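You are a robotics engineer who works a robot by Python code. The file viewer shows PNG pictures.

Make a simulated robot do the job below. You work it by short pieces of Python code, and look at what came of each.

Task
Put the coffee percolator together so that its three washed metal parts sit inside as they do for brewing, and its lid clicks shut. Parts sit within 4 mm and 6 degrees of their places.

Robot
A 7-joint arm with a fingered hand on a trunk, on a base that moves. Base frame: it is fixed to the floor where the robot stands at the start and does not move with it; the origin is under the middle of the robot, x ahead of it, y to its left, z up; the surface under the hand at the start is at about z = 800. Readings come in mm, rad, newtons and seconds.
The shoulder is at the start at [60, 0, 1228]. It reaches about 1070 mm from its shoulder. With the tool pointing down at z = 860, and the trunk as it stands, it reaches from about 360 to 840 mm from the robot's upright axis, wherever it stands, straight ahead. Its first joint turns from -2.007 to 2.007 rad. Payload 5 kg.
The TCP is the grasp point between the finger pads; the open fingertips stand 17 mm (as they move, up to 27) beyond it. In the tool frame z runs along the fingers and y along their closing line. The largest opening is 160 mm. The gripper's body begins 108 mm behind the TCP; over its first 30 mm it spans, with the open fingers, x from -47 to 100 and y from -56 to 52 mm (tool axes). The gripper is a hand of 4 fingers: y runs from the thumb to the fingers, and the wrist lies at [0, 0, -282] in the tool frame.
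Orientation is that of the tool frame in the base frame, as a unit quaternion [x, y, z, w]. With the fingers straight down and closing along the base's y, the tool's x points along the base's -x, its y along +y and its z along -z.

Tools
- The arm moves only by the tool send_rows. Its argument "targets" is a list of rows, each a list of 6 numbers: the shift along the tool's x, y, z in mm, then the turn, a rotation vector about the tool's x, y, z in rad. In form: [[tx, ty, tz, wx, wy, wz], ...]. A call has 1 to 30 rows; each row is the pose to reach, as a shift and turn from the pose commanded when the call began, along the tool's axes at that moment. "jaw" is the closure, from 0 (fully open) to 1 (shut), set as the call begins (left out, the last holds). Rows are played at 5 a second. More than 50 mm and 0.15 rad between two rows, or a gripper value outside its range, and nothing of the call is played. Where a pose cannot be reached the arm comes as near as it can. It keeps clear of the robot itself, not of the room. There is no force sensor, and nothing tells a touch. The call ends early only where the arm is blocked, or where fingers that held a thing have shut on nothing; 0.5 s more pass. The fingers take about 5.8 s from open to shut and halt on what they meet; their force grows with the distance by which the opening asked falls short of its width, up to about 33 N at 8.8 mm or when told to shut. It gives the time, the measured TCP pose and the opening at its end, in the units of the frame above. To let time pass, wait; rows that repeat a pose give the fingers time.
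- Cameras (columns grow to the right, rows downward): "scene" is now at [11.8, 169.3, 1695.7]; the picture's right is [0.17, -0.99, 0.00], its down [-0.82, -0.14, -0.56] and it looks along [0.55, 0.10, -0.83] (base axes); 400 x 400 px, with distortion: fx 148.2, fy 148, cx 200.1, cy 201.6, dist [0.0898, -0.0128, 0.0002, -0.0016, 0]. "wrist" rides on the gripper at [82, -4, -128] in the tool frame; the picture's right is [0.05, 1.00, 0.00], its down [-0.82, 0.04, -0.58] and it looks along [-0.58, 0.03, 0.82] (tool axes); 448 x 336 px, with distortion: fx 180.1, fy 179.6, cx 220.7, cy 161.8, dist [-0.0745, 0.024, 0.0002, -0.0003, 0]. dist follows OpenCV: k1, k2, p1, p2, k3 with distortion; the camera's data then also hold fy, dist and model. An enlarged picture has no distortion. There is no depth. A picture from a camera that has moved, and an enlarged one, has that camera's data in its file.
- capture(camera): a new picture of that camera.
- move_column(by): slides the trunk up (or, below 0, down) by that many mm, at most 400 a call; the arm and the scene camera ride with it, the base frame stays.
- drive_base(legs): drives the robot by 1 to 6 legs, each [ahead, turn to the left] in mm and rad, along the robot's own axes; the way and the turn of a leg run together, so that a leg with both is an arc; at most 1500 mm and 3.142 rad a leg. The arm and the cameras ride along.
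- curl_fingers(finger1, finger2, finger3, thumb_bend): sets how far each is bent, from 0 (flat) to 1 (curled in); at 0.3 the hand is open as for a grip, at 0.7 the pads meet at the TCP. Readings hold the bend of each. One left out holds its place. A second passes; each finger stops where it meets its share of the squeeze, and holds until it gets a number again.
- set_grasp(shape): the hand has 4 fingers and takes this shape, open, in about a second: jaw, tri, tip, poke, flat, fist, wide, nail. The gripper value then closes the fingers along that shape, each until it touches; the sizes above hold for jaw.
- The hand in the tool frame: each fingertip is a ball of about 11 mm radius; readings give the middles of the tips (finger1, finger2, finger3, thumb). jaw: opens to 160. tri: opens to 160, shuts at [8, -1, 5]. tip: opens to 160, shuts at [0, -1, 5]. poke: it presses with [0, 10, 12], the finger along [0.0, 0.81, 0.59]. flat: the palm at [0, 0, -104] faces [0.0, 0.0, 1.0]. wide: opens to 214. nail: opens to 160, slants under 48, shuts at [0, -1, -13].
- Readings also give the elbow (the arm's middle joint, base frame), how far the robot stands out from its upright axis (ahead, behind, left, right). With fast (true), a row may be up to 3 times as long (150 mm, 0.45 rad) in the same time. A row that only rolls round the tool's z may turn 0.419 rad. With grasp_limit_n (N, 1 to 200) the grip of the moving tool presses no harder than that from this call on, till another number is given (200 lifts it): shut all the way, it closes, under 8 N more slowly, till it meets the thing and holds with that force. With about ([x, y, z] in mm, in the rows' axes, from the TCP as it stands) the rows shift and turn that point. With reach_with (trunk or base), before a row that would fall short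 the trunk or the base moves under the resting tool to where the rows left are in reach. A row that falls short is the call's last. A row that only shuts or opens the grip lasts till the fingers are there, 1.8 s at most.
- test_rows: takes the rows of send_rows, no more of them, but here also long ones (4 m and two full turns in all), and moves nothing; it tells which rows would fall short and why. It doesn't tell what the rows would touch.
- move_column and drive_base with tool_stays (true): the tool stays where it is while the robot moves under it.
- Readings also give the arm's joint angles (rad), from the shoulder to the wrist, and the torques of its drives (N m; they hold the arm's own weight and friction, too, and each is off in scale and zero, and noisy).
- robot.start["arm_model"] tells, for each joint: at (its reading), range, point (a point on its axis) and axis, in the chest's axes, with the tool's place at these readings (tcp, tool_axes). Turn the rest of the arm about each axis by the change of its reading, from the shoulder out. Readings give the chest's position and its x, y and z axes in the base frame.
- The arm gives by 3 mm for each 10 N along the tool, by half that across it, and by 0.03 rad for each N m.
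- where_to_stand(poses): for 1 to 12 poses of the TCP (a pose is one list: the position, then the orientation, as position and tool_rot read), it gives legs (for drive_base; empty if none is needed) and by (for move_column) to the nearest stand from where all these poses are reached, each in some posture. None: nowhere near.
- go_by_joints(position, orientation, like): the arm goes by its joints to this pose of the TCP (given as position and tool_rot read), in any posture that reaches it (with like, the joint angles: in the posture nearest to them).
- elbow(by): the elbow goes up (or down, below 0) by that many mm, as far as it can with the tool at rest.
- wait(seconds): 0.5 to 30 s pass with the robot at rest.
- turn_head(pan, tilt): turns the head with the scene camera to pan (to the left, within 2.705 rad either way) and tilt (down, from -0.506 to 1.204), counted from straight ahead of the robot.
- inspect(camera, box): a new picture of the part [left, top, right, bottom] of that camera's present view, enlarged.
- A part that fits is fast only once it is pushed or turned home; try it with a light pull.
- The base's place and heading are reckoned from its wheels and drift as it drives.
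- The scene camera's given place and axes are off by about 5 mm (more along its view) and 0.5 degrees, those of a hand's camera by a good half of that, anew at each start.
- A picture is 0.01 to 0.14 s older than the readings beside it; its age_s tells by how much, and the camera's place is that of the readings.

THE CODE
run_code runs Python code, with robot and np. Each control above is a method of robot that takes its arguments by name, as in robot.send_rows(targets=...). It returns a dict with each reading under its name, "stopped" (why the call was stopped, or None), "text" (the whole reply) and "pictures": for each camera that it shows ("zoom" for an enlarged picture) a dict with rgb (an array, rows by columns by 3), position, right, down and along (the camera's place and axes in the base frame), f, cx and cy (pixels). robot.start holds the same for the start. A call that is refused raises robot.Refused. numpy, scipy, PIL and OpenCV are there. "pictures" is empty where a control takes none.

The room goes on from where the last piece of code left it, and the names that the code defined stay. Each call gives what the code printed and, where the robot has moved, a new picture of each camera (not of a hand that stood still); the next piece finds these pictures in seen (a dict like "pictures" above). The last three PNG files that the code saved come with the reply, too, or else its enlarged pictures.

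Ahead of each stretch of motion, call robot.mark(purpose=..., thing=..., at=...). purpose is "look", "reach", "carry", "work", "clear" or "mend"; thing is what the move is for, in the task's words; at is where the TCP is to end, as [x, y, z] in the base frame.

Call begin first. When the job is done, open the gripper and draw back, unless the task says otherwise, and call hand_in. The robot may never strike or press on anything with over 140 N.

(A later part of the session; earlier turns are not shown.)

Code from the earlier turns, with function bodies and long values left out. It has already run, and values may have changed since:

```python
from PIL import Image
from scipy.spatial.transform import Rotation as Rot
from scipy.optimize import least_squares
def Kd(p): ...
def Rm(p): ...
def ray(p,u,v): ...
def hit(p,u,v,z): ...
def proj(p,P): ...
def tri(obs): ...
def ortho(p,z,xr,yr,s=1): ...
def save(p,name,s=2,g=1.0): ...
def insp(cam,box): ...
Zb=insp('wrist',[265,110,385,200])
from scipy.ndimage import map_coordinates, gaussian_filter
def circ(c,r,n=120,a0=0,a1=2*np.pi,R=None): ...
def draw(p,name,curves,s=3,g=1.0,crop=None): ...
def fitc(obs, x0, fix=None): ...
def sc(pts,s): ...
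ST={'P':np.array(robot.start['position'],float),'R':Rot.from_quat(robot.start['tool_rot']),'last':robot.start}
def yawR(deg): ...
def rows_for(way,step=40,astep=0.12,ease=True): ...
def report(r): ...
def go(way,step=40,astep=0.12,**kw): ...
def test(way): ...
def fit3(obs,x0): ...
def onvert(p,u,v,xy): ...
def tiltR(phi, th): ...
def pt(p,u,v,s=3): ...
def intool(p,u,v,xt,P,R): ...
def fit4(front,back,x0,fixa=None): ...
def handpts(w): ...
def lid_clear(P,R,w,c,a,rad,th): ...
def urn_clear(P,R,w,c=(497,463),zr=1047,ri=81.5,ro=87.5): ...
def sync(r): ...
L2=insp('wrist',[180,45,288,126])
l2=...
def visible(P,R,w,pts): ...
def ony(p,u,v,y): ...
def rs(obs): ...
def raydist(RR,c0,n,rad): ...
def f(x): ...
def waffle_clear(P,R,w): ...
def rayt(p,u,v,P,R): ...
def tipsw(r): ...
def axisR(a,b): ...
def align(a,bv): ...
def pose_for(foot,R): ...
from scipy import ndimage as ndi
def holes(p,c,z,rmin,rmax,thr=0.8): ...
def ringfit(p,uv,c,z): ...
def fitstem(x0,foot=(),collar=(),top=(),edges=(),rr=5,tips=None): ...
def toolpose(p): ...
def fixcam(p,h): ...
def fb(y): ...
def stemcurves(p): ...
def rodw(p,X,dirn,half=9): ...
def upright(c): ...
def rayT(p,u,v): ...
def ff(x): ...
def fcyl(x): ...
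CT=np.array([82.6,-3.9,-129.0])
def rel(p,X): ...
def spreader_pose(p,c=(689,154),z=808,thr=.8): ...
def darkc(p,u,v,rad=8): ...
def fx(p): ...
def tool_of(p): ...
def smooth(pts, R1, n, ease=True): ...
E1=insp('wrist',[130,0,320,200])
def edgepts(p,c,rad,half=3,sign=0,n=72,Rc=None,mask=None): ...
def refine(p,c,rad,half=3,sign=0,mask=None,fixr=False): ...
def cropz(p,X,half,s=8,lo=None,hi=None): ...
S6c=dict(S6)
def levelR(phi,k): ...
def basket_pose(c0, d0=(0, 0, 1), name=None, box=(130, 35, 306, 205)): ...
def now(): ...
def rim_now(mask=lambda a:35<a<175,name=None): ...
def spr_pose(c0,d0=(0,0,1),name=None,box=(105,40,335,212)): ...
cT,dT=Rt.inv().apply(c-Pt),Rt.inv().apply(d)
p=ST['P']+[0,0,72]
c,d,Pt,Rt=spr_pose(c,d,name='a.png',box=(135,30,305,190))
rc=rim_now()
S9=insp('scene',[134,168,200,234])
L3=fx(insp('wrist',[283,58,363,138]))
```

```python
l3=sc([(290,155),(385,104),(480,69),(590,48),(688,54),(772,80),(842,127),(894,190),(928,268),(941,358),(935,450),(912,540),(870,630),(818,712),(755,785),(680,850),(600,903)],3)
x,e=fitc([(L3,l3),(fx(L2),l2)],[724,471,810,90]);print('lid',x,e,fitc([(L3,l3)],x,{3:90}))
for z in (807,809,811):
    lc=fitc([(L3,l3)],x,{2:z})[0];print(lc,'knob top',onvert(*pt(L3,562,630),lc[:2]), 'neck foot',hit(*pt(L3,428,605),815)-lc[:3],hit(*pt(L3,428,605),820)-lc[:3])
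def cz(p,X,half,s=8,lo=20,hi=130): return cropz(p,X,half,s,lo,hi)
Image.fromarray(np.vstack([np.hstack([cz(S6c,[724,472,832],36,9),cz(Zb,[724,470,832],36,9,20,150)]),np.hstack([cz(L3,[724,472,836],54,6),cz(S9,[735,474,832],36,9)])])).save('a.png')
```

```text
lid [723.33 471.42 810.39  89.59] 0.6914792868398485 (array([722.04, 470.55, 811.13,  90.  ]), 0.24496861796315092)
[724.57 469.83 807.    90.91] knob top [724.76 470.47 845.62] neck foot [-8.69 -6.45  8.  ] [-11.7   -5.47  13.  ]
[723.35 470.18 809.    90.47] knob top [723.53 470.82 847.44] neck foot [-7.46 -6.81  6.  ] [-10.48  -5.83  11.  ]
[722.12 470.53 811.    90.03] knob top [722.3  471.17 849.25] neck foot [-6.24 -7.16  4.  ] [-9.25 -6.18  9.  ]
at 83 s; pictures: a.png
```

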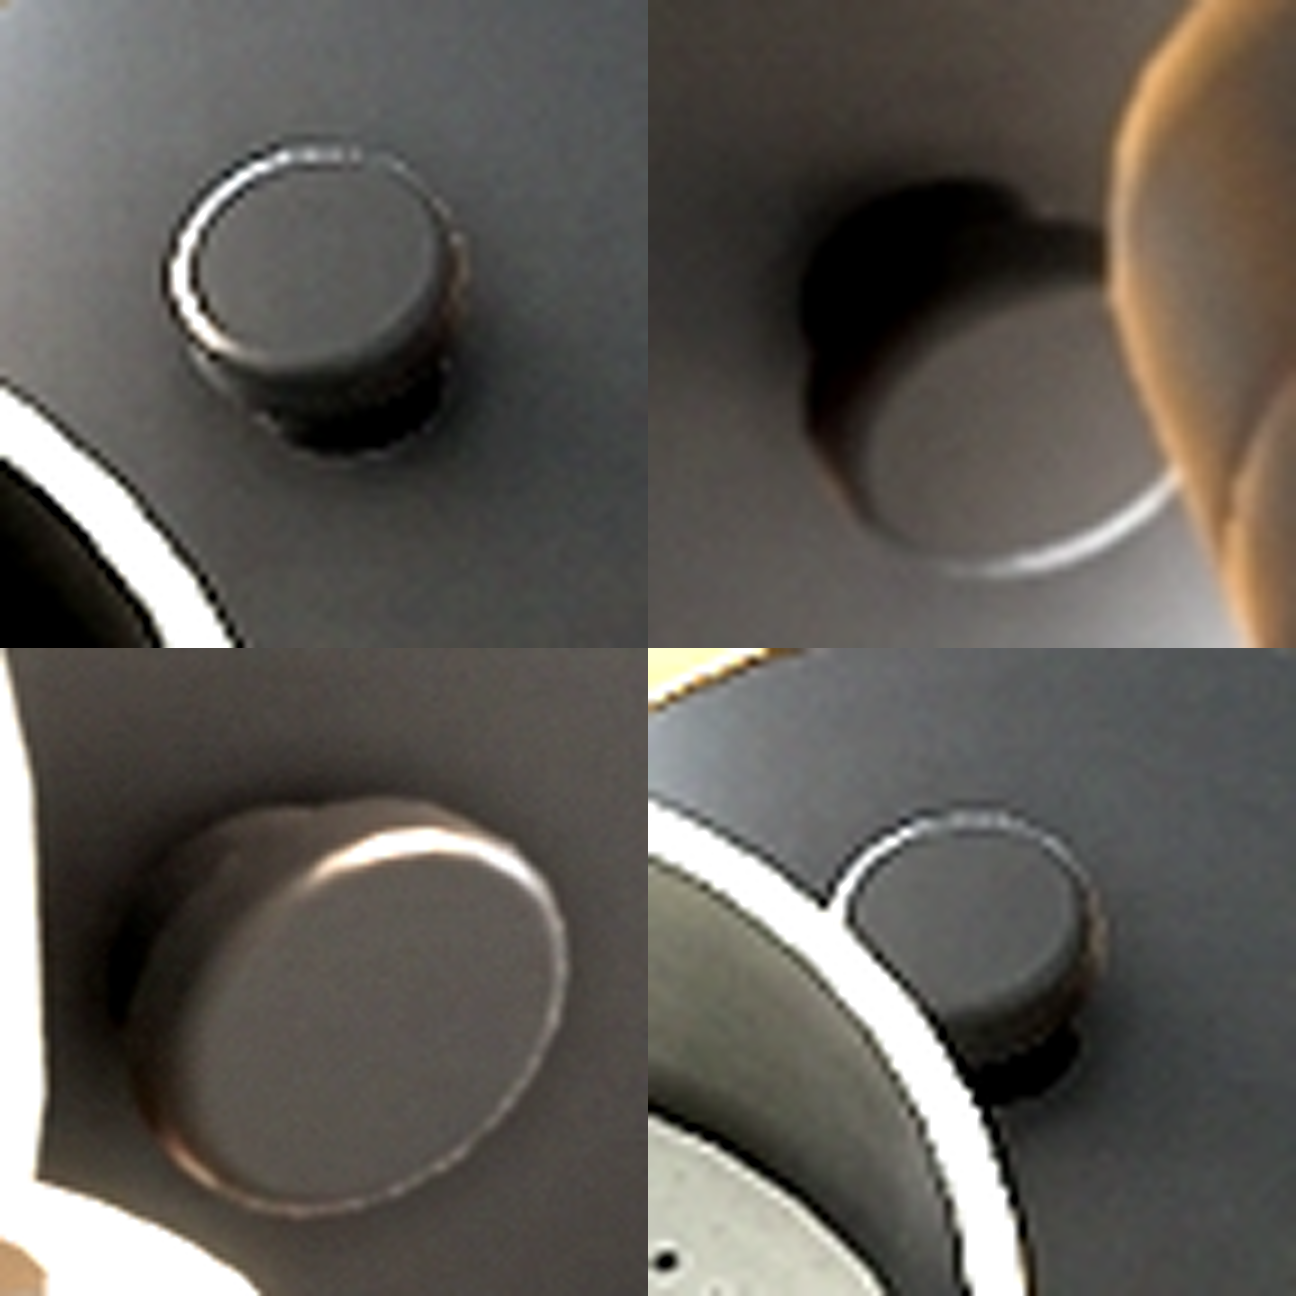

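```python
RL=levelR(100,0.055);OFF=np.array([1.0,3.0,1.2])
G=np.array([722.8,470.6,833])-RL.apply([0.3,1,5.2])+OFF
way=smooth([[640,472,1125],G+[-5,0,250],G+[0,0,32]],RL,15)
t=robot.test_rows(targets=rows_for(way+[(G,RL)])[0])['text'];print(t,[round(urn_clear(w[0],w[1],54)) for w in way]);assert t.startswith('every') and min(urn_clear(w[0],w[1],54) for w in way)>15
robot.mark(purpose='reach',thing='percolator lid',at=[float(v) for v in G])
r=go(way,jaw=0.67)
p0=insp('wrist',[100,30,340,210]);L4=fx(p0)
x,e,pts=refine(L4,[722.8,470.6,810],90,4,1,mask=lambda a:30<a<190 or 262<a<292);print(x,e,fitc([(L4,pts),(L3,l3)],x))
draw(L4,'a.png',[circ(x[:3],x[3]),circ(x[:3]+[0,0,36],17.8,40)],3,0.55)
```

```text
every row is in reach
fingertips at the last pose, as now bent (base frame): [[749.0, 506.0, 835.0], [754.0, 477.0, 835.0], [759.0, 447.0, 835.0], [690.0, 465.0, 832.0]] [40, 38, 38, 45, 38, 28, 35, 44, 49, 57, 62, 65, 67, 67, 67]
stopped None t 86.6 pos [723.1, 472.4, 871.8] cmd [722.59 473.08 871.34] rot err [-0.03 -0.03 -0.02] w 51.6
 tips [[30.6, 36.8, 7.3], [-0.7, 36.7, 6.9], [-30.2, 37.5, 6.0], [0.1, -39.2, 5.0]] bend [0.57, 0.57, 0.57, 0.57]
 q [-0.579, 1.297, 0.251, 0.759, -0.654, 1.253, 0.267] tau [1.61, -39.01, 2.92, -11.97, -0.19, -0.2, 0.11] elbow [435.0, 219.2, 1294.9]
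[723.22 471.57 810.    90.75] 0.14 (array([723.32, 470.47, 807.79,  91.64]), 0.6622459094131109)
at 87 s; pictures: scene, wrist, a.png
```

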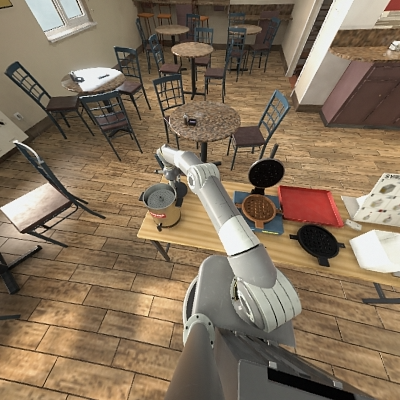

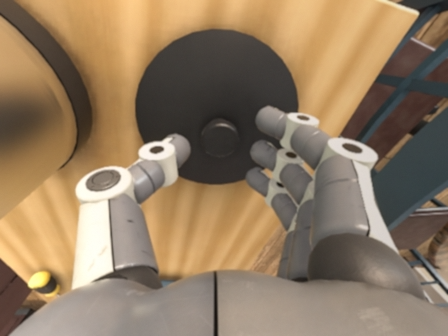

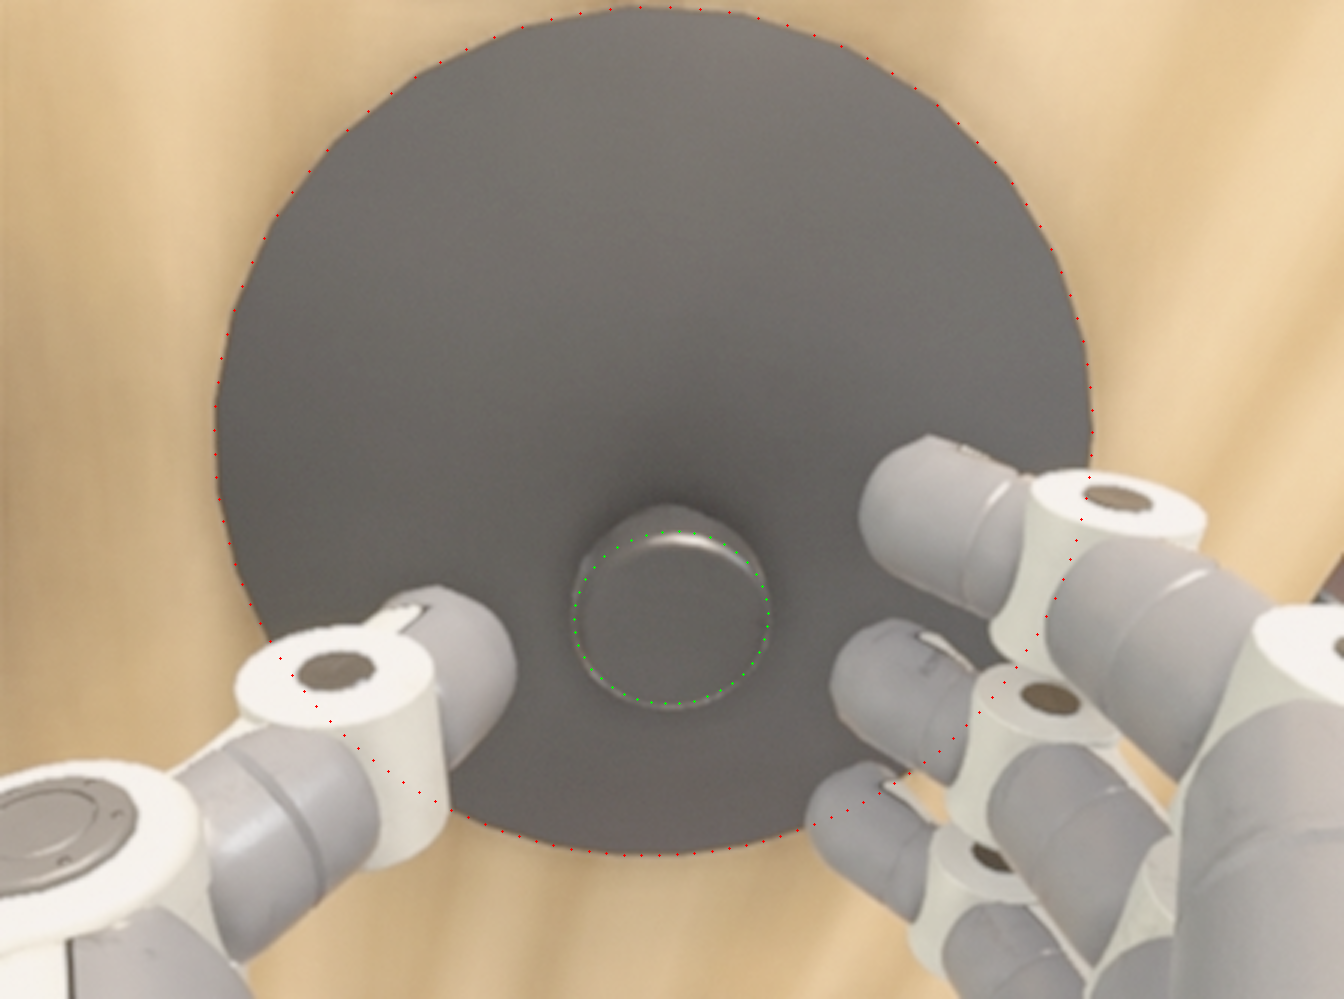

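```python
LR=90.2
def lid_pose(c0,d0=(0,0,1),name=None,sign=1,box=(95,18,345,215)):
    p0=insp('wrist',box);p=fx(p0);o=p['position'];c=np.array(c0,float);d=np.array(d0,float)
    Pt,Rt=tool_of(p0);S=handpts(max(ST['last']['gripper_width'],34));S=np.vstack([S,handpts(-15)[:45]]) if ST['last']['fingertips'][0][1]<20 else S;S=S[S[:,2]>-115]
    for half in (6,2.5,1.5):
        Rc=align([0,0,1],d).as_matrix()
        def m(a):
            X=c+Rc@np.array([np.cos(np.radians(a)),np.sin(np.radians(a)),0])*LR;w=Rt.inv().apply(X-o);w/=np.linalg.norm(w)
            return (np.linalg.norm(np.cross(S[:,:3]-CT,w),axis=1)>S[:,3]+2).all()
        pts=edgepts(p,c,LR,half,sign,144,Rc=Rc,mask=m);W=np.array([ray(p,*h) for h in pts])
        def f(x):
            d=axisR(x[3],x[4]).apply([0,0,1]);return np.linalg.norm(o+W*(((x[:3]-o)@d)/(W@d))[:,None]-x[:3],axis=1)-LR
        s=least_squares(f,np.r_[c,align([0,0,1],d).as_rotvec()[:2]],x_scale=[1,1,1,.01,.01],loss='cauchy',f_scale=half/5)
        c,d=s.x[:3],axisR(*s.x[3:]).apply([0,0,1])
    Rc=align([0,0,1],d).as_matrix()
    if name: draw(p,name,[circ(c,LR,R=Rc),circ(c+d*36.5,18.2,40,R=Rc)],3,0.6)
    print('lid',c,'tilt',np.degrees(d[:2]),'res',round(np.median(abs(s.fun)),3),len(W),'in tool',Rt.inv().apply(c-Pt),Rt.inv().apply(d)*57.3,'at pinch',Rt.inv().apply(c+d*23-Pt))
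    return c,d,Pt,Rt
c,d,Pt,Rt=lid_pose([723.2,472,811])
print([(h,np.round(np.linalg.norm((hit(*pt(L4,668,503),c[2]+h)-c)[:2]),1)) for h in (6,8,10,12,14)])
dl=(c+np.array([0,0,24.5]))-(Pt+Rt.apply([0.4,2.0,5.2]));print(dl)
r=go(smooth([ST['P']+dl],RL,6),jaw=0.70)
c,d,Pt,Rt=lid_pose(c,d,name='a.png')
```

```text
lid [723.14 472.   811.3 ] tilt [ 0.16 -0.05] res 0.102 97 in tool [-0.53 -2.09 59.16] [ -0.06   3.21 -57.21] at pinch [-0.55 -0.8  36.19]
[(6, np.float64(11.0)), (8, np.float64(11.8)), (10, np.float64(12.6)), (12, np.float64(13.4)), (14, np.float64(14.2))]
[ -1.02  -1.11 -29.6 ]
stopped None t 88.0 pos [722.4, 469.6, 842.9] cmd [721.57 471.97 841.74] rot err [ 0.04  0.06 -0.02] w 49.2
 tips [[29.9, 35.0, 5.8], [-0.1, 35.1, 7.1], [-30.4, 34.7, 5.9], [-0.7, -36.8, 4.6]] bend [0.58, 0.58, 0.58, 0.58]
 q [-0.579, 1.342, 0.25, 0.744, -0.646, 1.216, 0.278] tau [1.38, -37.15, 2.67, -10.7, -0.22, -0.19, 0.01] elbow [441.1, 220.6, 1278.2]
lid [722.65 470.08 812.09] tilt [0.3  0.03] res 0.104 98 in tool [ 2.34  0.86 30.73] [  0.02   3.3  -57.21] at pinch [2.35 2.18 7.77]
at 88 s; pictures: scene, wrist, a.png
```

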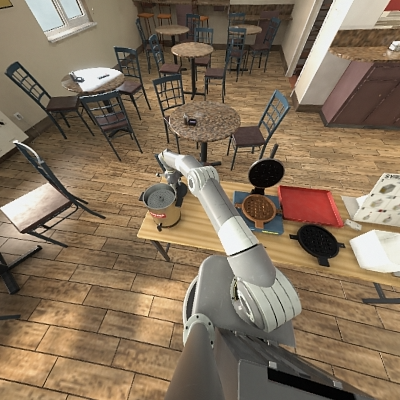

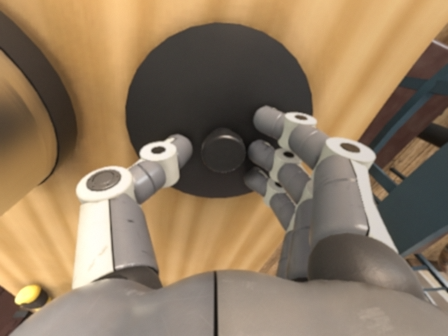

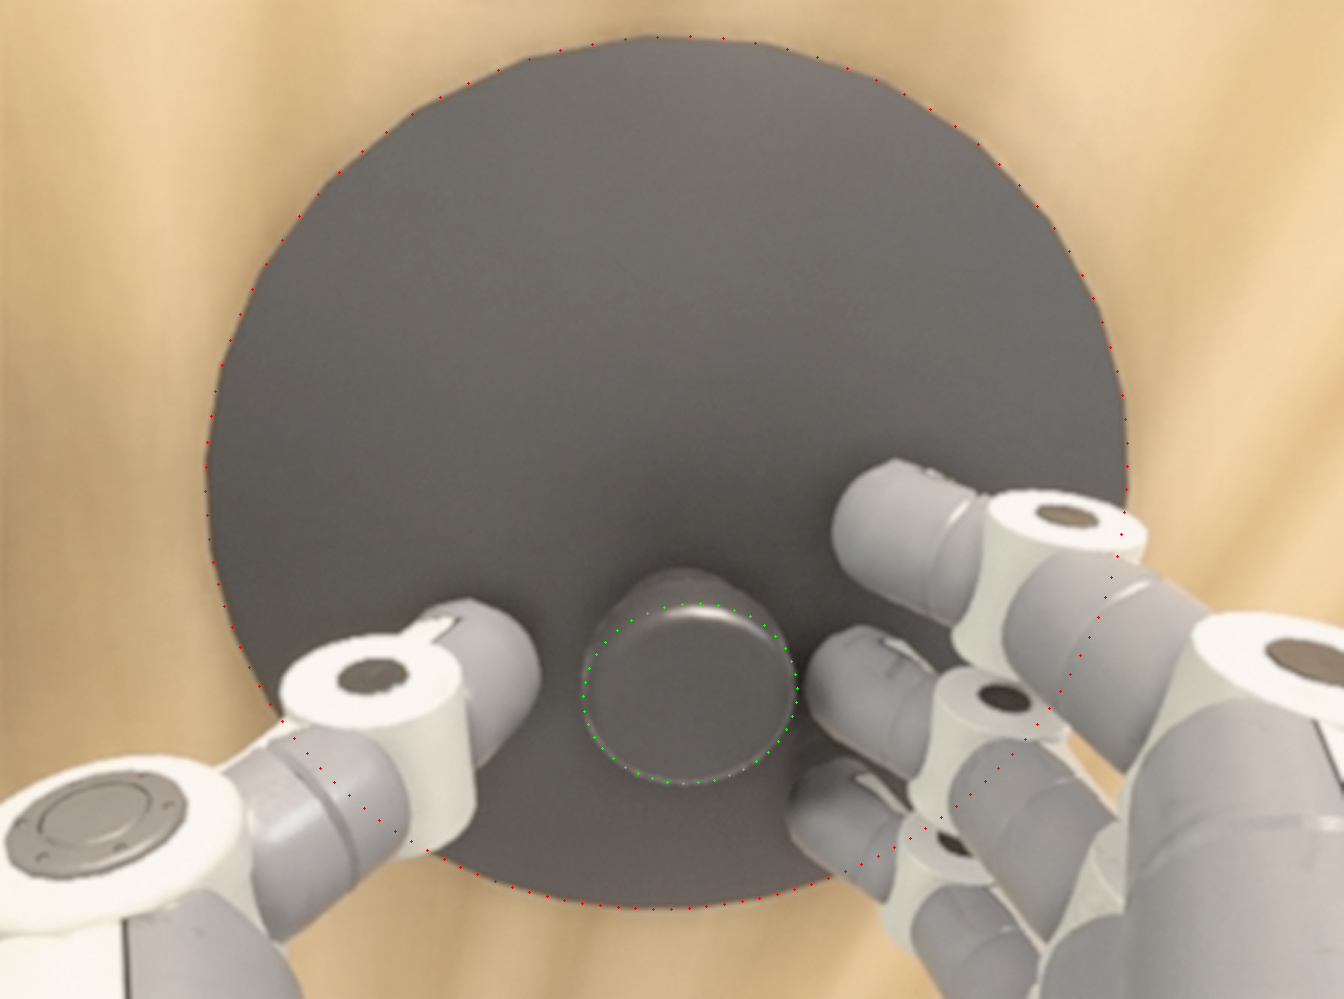

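```python
p=ST['P']+RL.apply([1.8,0.3,0])+[0,0,0.8]
r=go([(p,None)]*7,jaw=1.0,grasp_limit_n=12)
c,d,Pt,Rt=lid_pose(c,d,name='b.png')
if abs(Rt.inv().apply(c+d*23-Pt)[0])<3 and 46<r['fingertips'][1][1]-r['fingertips'][3][1]<62:
    robot.mark(purpose='carry',thing='percolator lid',at=[497,467,1075])
    cT,dT=Rt.inv().apply(c-Pt),Rt.inv().apply(d)
    r=go(smooth([ST['P']+[0,0,30]],RL,5))
    Pt,Rt=now();c,d,Pt,Rt=lid_pose(Pt+Rt.apply(cT),Rt.apply(dT),name='a.png')
```

```text
stopped None t 89.9 pos [722.1, 472.5, 845.8] cmd [721.55 473.79 842.56] rot err [ 0.02  0.38 -0.09] w 16.9
 tips [[29.9, 10.6, 6.5], [-0.5, 31.7, 7.4], [-30.2, 15.8, 7.3], [0.0, -23.3, 4.8]] bend [0.7, 0.59, 0.68, 0.65]
 q [-0.583, 1.346, 0.251, 0.733, -0.646, 1.229, 0.272] tau [1.86, -36.03, 1.81, -11.05, -0.62, -0.65, -0.05] elbow [438.8, 222.5, 1274.9]
lid [725.08 472.38 811.43] tilt [0.18 0.05] res 0.133 90 in tool [ 0.22  4.28 32.32] [  0.11   2.91 -57.23] at pinch [0.26 5.45 9.35]
stopped None t 91.3 pos [721.7, 472.8, 872.6] cmd [721.55 473.79 872.56] rot err [-0.04  0.13  0.07] w 14.2
 tips [[29.8, 1.1, 3.5], [0.1, 34.0, 7.8], [-29.7, 4.9, 2.7], [-0.3, -20.3, 5.0]] bend [0.73, 0.58, 0.72, 0.66]
 q [-0.567, 1.297, 0.284, 0.766, -0.689, 1.251, 0.283] tau [0.57, -39.21, 3.16, -12.55, -0.27, -0.04, -0.04] elbow [439.6, 218.0, 1293.2]
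lid [728.21 472.46 839.3 ] tilt [0.58 0.58] res 0.099 90 in tool [-0.1   6.64 31.88] [  0.56   3.7  -57.18] at pinch [0.13 8.13 8.93]
at 91 s; pictures: scene, wrist, b.png, a.png
```

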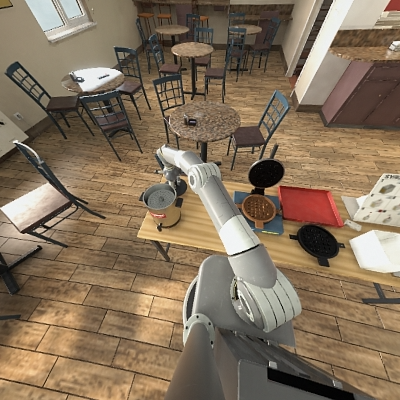

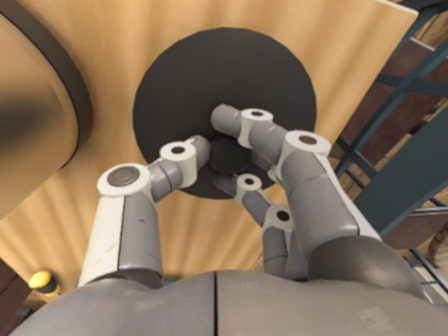

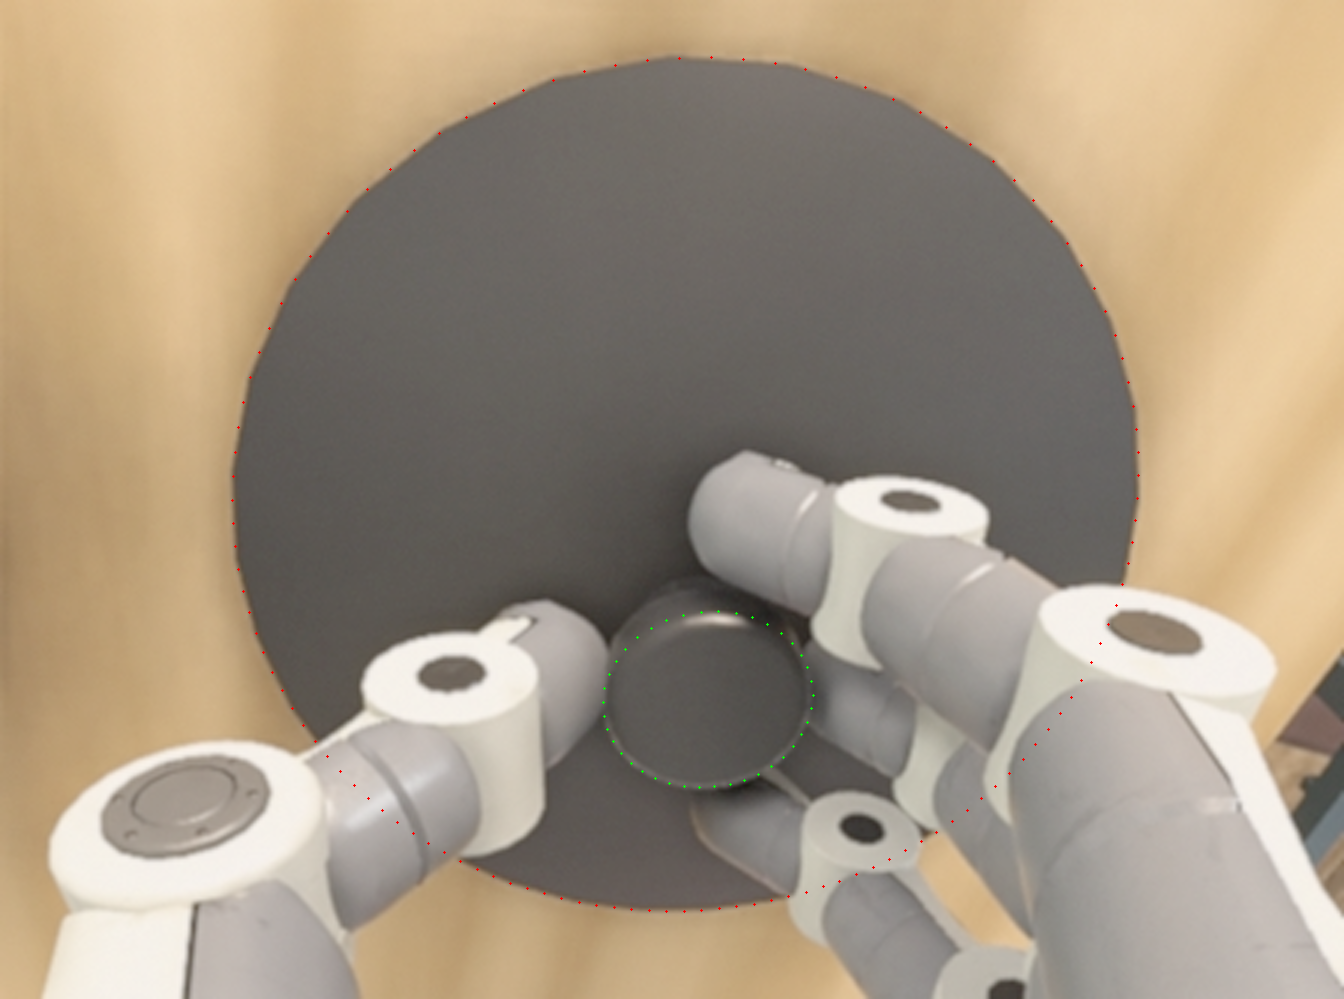

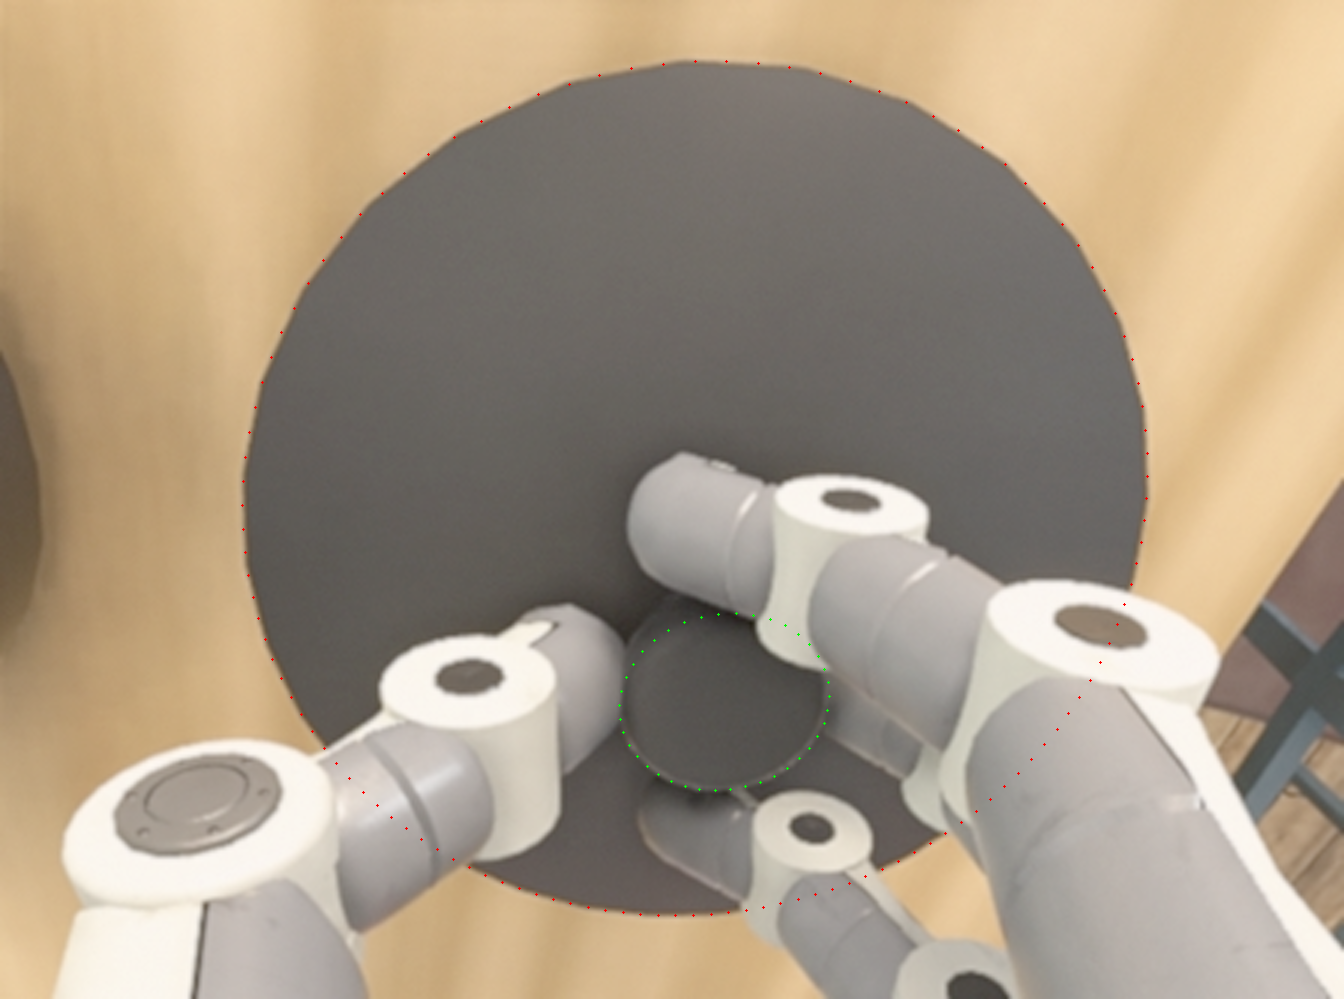

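```python
cT,dT=Rt.inv().apply(c-Pt),Rt.inv().apply(d)
BIAS=np.radians([0.18,0.02,0])   # tilt the fit shows for the lid lying flat
dT=Rt.inv().apply(d-BIAS)
R0=tiltR(100,0);RV=align(R0.apply(dT),[0,0,1])*R0
URN=np.array([498.0,464.5]);OFF=np.array([0.8,2.5,1.2])
pe=np.r_[URN,1070]-RV.apply(cT)+OFF
way=smooth([[728,473,1120],[700,472,1215],[520,468,1150],pe],RV,17)
cs=[w[0]+w[1].apply(cT) for w in way];print([(round(q[2]),round(np.hypot(*(q[:2]-URN)))) for q in cs])
t=robot.test_rows(targets=rows_for(way)[0])['text'];assert t.startswith('every')
assert all(q[2]>1068 or np.hypot(*(q[:2]-URN))>193 for q in cs)
r=go(way)
Pt,Rt=now();c,d,Pt,Rt=lid_pose(Pt+Rt.apply(cT),Rt.apply(dT),name='a.png',sign=0,box=(85,0,365,210))
S10=insp('scene',[128,160,194,226]);save(S10,'b.png',3,0.7)
```

```text
[(846, 232), (859, 232), (882, 233), (914, 233), (950, 231), (987, 228), (1023, 222), (1057, 212), (1089, 194), (1112, 166), (1123, 132), (1121, 95), (1111, 60), (1098, 32), (1085, 13), (1075, 4), (1071, 3)]
stopped None t 95.1 pos [490.5, 461.8, 1101.8] cmd [ 490.38  465.29 1102.61] rot err [-0.23  0.03  0.06] w 12.4
 tips [[29.8, 1.1, 3.5], [0.1, 34.0, 7.8], [-29.7, 4.9, 2.7], [-0.3, -20.3, 5.0]] bend [0.73, 0.58, 0.72, 0.66]
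 q [-0.648, 0.515, 0.358, 1.613, -0.576, 1.183, 0.592] tau [0.72, -27.61, 3.06, -12.25, -0.21, -0.24, 0.01] elbow [291.8, 145.4, 1545.4]
lid [ 495.86  462.75 1069.08] tilt [-0.04  0.11] res 0.139 90 in tool [-0.06  6.69 32.09] [  0.43   3.4  -57.2 ] at pinch [0.11 8.06 9.13]
at 95 s; pictures: scene, wrist, a.png, b.png
```

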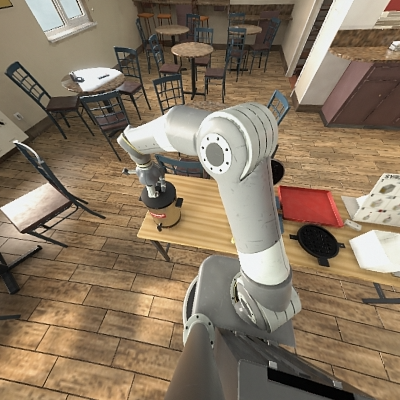

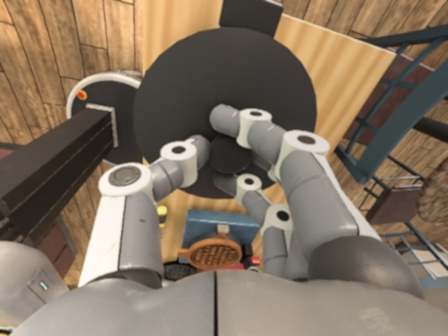

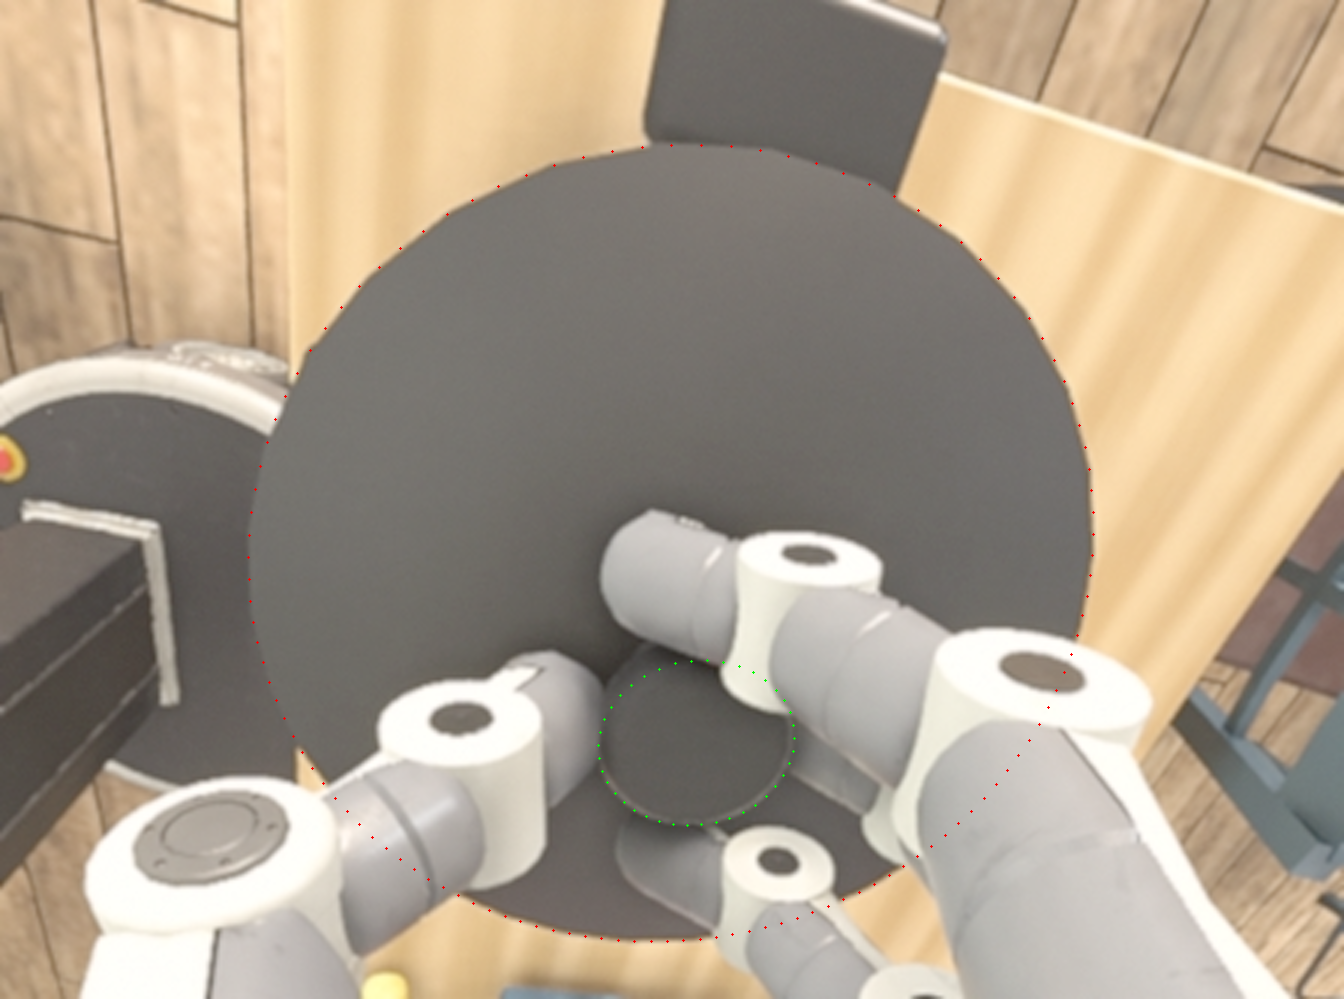

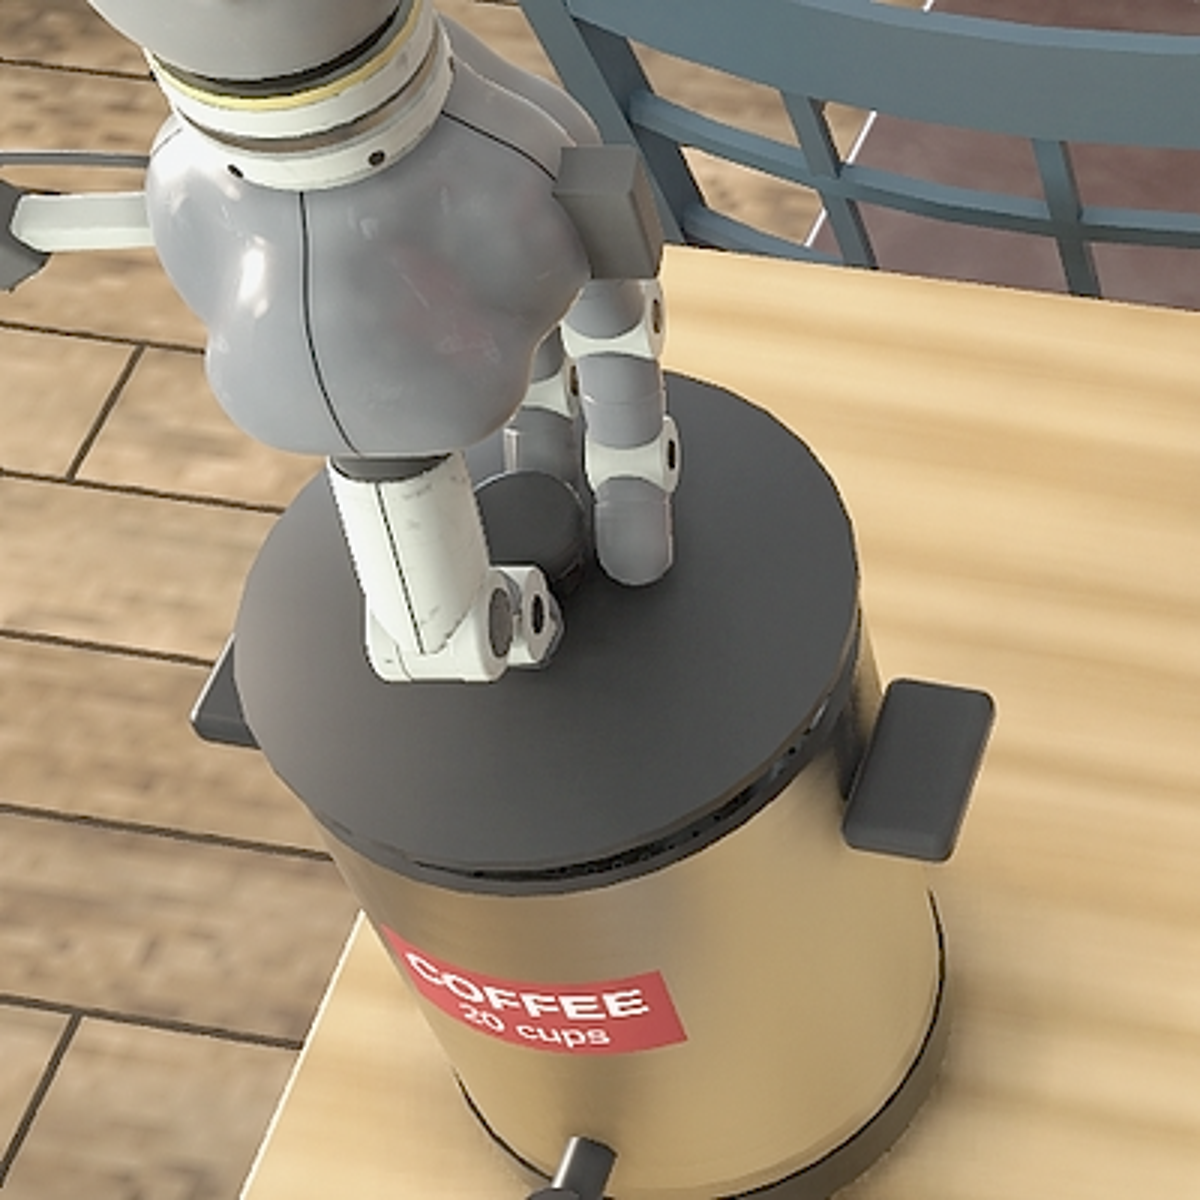

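```python
def edge1(p,X,dirv,half=5,sign=1):
    t=np.linspace(-half,half,101);uv=proj(p,np.array(X)+np.outer(t,dirv));g=p['rgb'].astype(float)
    I=map_coordinates(g[...,0]-0.8*g[...,2],[uv[:,1],uv[:,0]],order=1,mode='nearest');G=sign*ndi.gaussian_filter1d(I,3,order=1,mode='nearest');return (np.array(X)+t[G.argmax()]*np.array(dirv))
def handle(p,z):
    l=np.mean([edge1(p,[466,y,z],[-1,0,0],8)[0] for y in (562,566,570,574)]);r_=np.mean([edge1(p,[527,y,z],[1,0,0],8)[0] for y in (562,566,570,574)])
    o=np.mean([edge1(p,[x,586,z],[0,1,0],6)[1] for x in (514,517,520)])
    return np.array([l,r_,o])
Hn=fx(insp('wrist',[205,0,305,60]));Hr=fx(E1)
rr_=refine(Hr,[498,464,1044.5],82.6,4,1,mask=lambda a:10<a<240)[0];print('ref rim',rr_)
for z in (1005,1015,1025):
    a,b_=handle(Hr,z),handle(Hn,z);print(z,a,b_,b_-a)
Image.fromarray(np.hstack([ortho(Hr,1015,(450,545),(535,600),.15),ortho(Hn,1015,(450,545),(535,600),.15)])).save('a.png')
r9=refine(S9,[506,467,1044.5],87.6,4,0,mask=lambda a:150<a<350);print('scene rim',r9[:2],S9['position'],S10['position'])
S10c=dict(S10)
for k in ('position','right','down','along'): S10c[k]=S9[k]
print('scene rim now',fitc([(S10c,edgepts(S10c,r9[0][:3],r9[0][3],3,1,mask=lambda a:160<a<265))],r9[0],{2:1044.5,3:r9[0][3]}))
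for z in (1068,1069,1070):
    l=refine(S10c,[504,465,z],90,4,1,mask=lambda a:a>305 or a<5 or 85<a<135);print(z,l[0]-np.r_[r9[0][:2],0,0],l[1])
draw(S10c,'b.png',[circ(r9[0][:3],r9[0][3]),circ(l[0][:3],l[0][3])],3,0.7)
```

```text
ref rim [ 498.27  463.76 1044.5    82.31]
1005 [470.92 530.64 585.52] [469.68 530.44 587.  ] [-1.24 -0.2   1.48]
1015 [470.76 528.8  584.48] [469.36 527.4  584.84] [-1.4  -1.4   0.36]
1025 [470.56 526.96 583.36] [469.04 524.36 581.92] [-1.52 -2.6  -1.44]
scene rim (array([ 506.3 ,  467.98, 1044.5 ,   87.68]), 0.22) [  74.3  170.6 1694.7] [  74.3  170.6 1695.3]
scene rim now (array([ 505.86,  467.88, 1044.5 ,   87.68]), 0.64810583148555)
1068 [   0.77    0.03 1068.     89.04] 0.19
1069 [   0.19   -0.43 1069.     88.8 ] 0.23
1070 [  -0.58   -0.97 1070.     88.69] 0.24
at 95 s; pictures: a.png, b.png
```

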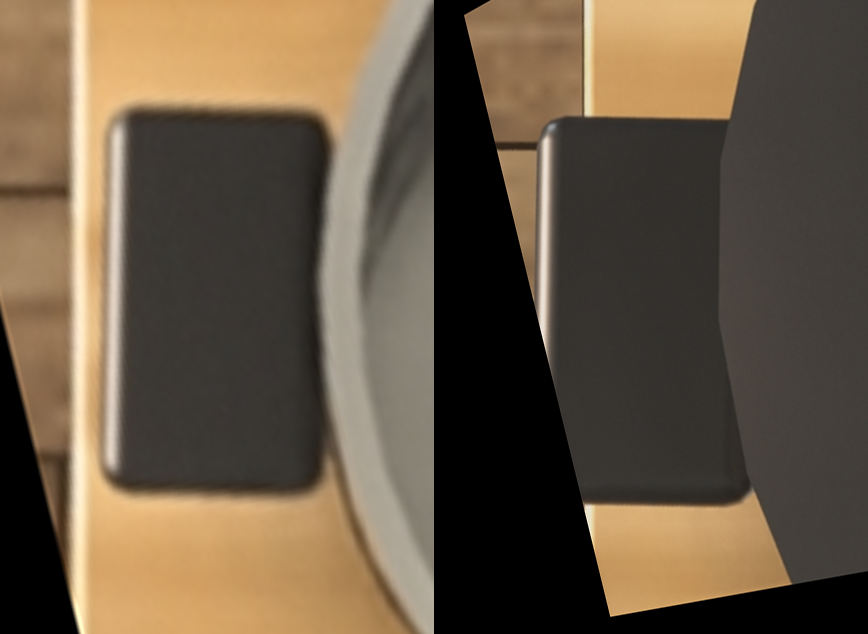

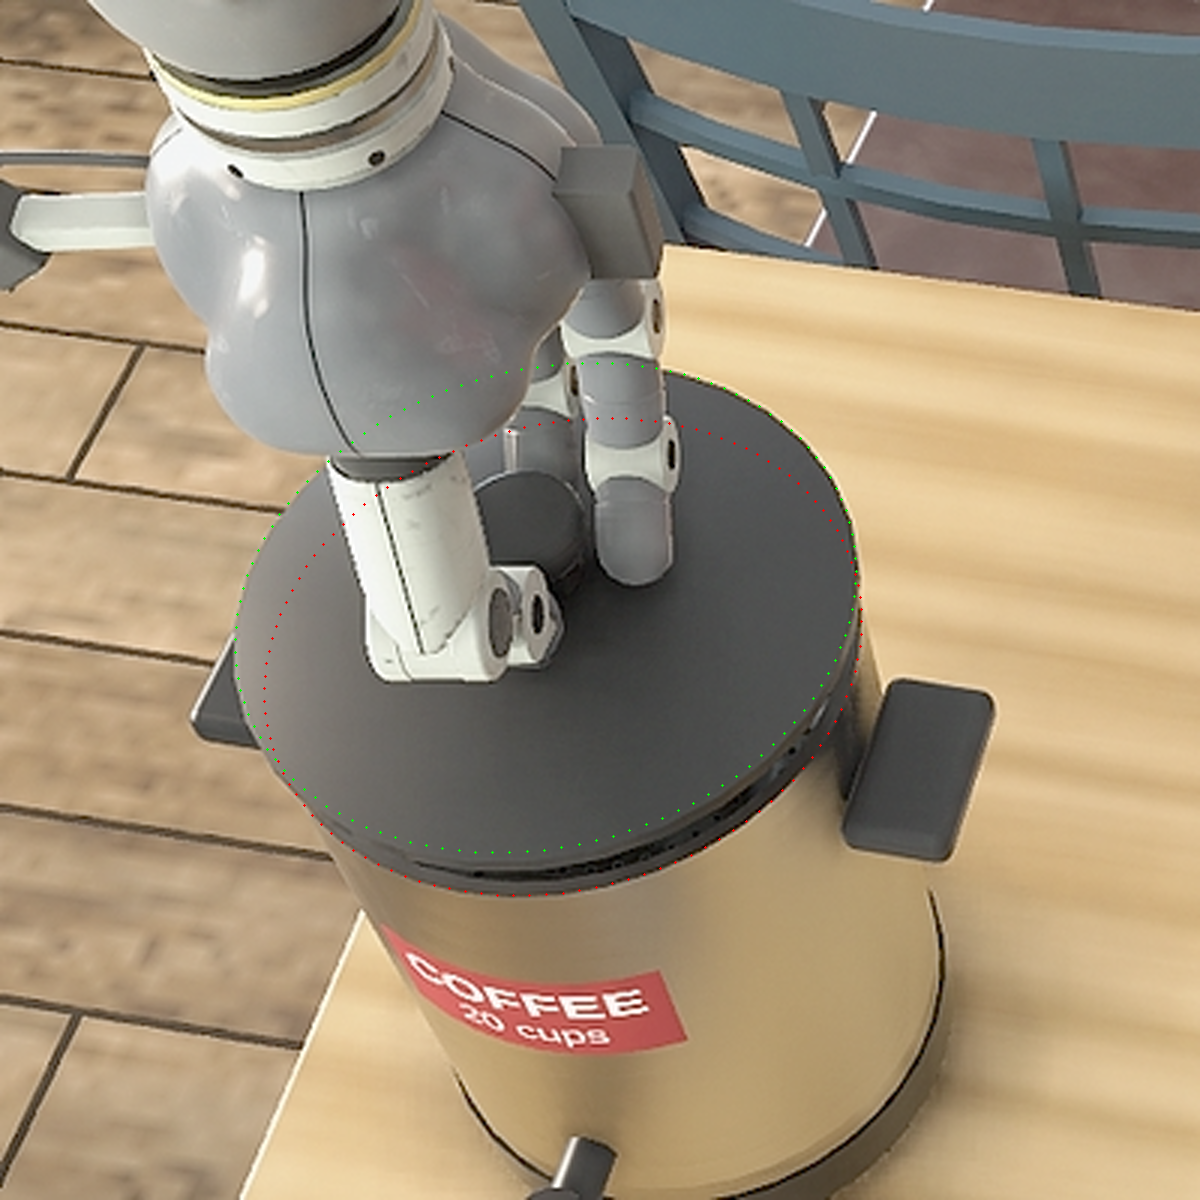

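```python
cT,dT=Rt.inv().apply(c-Pt),Rt.inv().apply(d)
AM=robot.start['arm_model']
def jac(q):
    Rr=np.eye(3);tt=np.zeros(3);ax=[];pts=[]
    for i in range(7):
        a=Rr@np.array(AM['axis'][i]);p=Rr@np.array(AM['point'][i])+tt;ax.append(a);pts.append(p)
        M=Rot.from_rotvec(a/np.linalg.norm(a)*(q[i]-AM['at'][i])).as_matrix();Rr=M@Rr;tt=M@(tt-p)+p
    T=Rr@np.array(AM['tcp'])+tt
    return np.array([np.cross(a,T-p)/1000 for a,p in zip(ax,pts)])
TAU0=np.array(r['joint torques'])
def force(r): return np.linalg.lstsq(jac(r['joint angles']),-(np.array(r['joint torques'])-TAU0),rcond=None)[0]
def lid_scene(name=None):
    S=dict(insp('scene',[128,160,194,226]))
    for k in ('position','right','down','along'): S[k]=S9[k]
    best=None
    for z in (1045,1050,1055,1060):
        l=refine(S,[*r9[0][:2],z],88.9,4,1,mask=lambda a:a>305 or a<5 or 85<a<135)
        if best is None or len(l[2])-10*l[1]>len(best[2])-10*best[1]: best=l
    x=best[0];v=x[:3]-S['position'];k=-((x[:2]-r9[0][:2])@v[:2])/(v[:2]@v[:2]);X=x[:3]+k*v
    print('scene: lid edge over rim if centred',round(X[2]-1044.5,2),'side',X[:2]-r9[0][:2],'r',round(x[3]*(1+k),2),best[1])
    if name: save(S,name,3,0.7)
    return S
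p=ST['P']+[1.1,0.9,-20]
r=go(smooth([ST['P']+[1.1,0.9,-3],p],ST['R'],7))
Pt,Rt=now();c,d,Pt,Rt=lid_pose(Pt+Rt.apply(cT),Rt.apply(dT),sign=0,box=(85,0,365,210));print('force',force(r));S11=lid_scene('b.png')
```

```text
stopped None t 96.7 pos [492.2, 463.6, 1082.9] cmd [ 491.48  466.19 1082.61] rot err [-0.24  0.2  -0.1 ] w 12.2
 tips [[30.0, 0.1, 4.6], [0.1, 34.0, 7.8], [-29.7, 4.9, 2.7], [-0.3, -20.3, 5.0]] bend [0.74, 0.58, 0.72, 0.66]
 q [-0.651, 0.545, 0.353, 1.621, -0.572, 1.141, 0.613] tau [1.5, -26.8, 3.29, -11.94, -0.27, -0.16, 0.02] elbow [300.8, 153.5, 1539.2]
lid [ 499.1   464.25 1050.17] tilt [ 0.13 -0.29] res 0.163 90 in tool [ 0.06  6.62 32.18] [  0.03   3.53 -57.19] at pinch [0.07 8.04 9.23]
force [-0.38  0.14  1.27]
scene: lid edge over rim if centred 5.52 side [ 0.25 -0.37] r 88.65 0.25
at 97 s; pictures: scene, wrist, b.png
```

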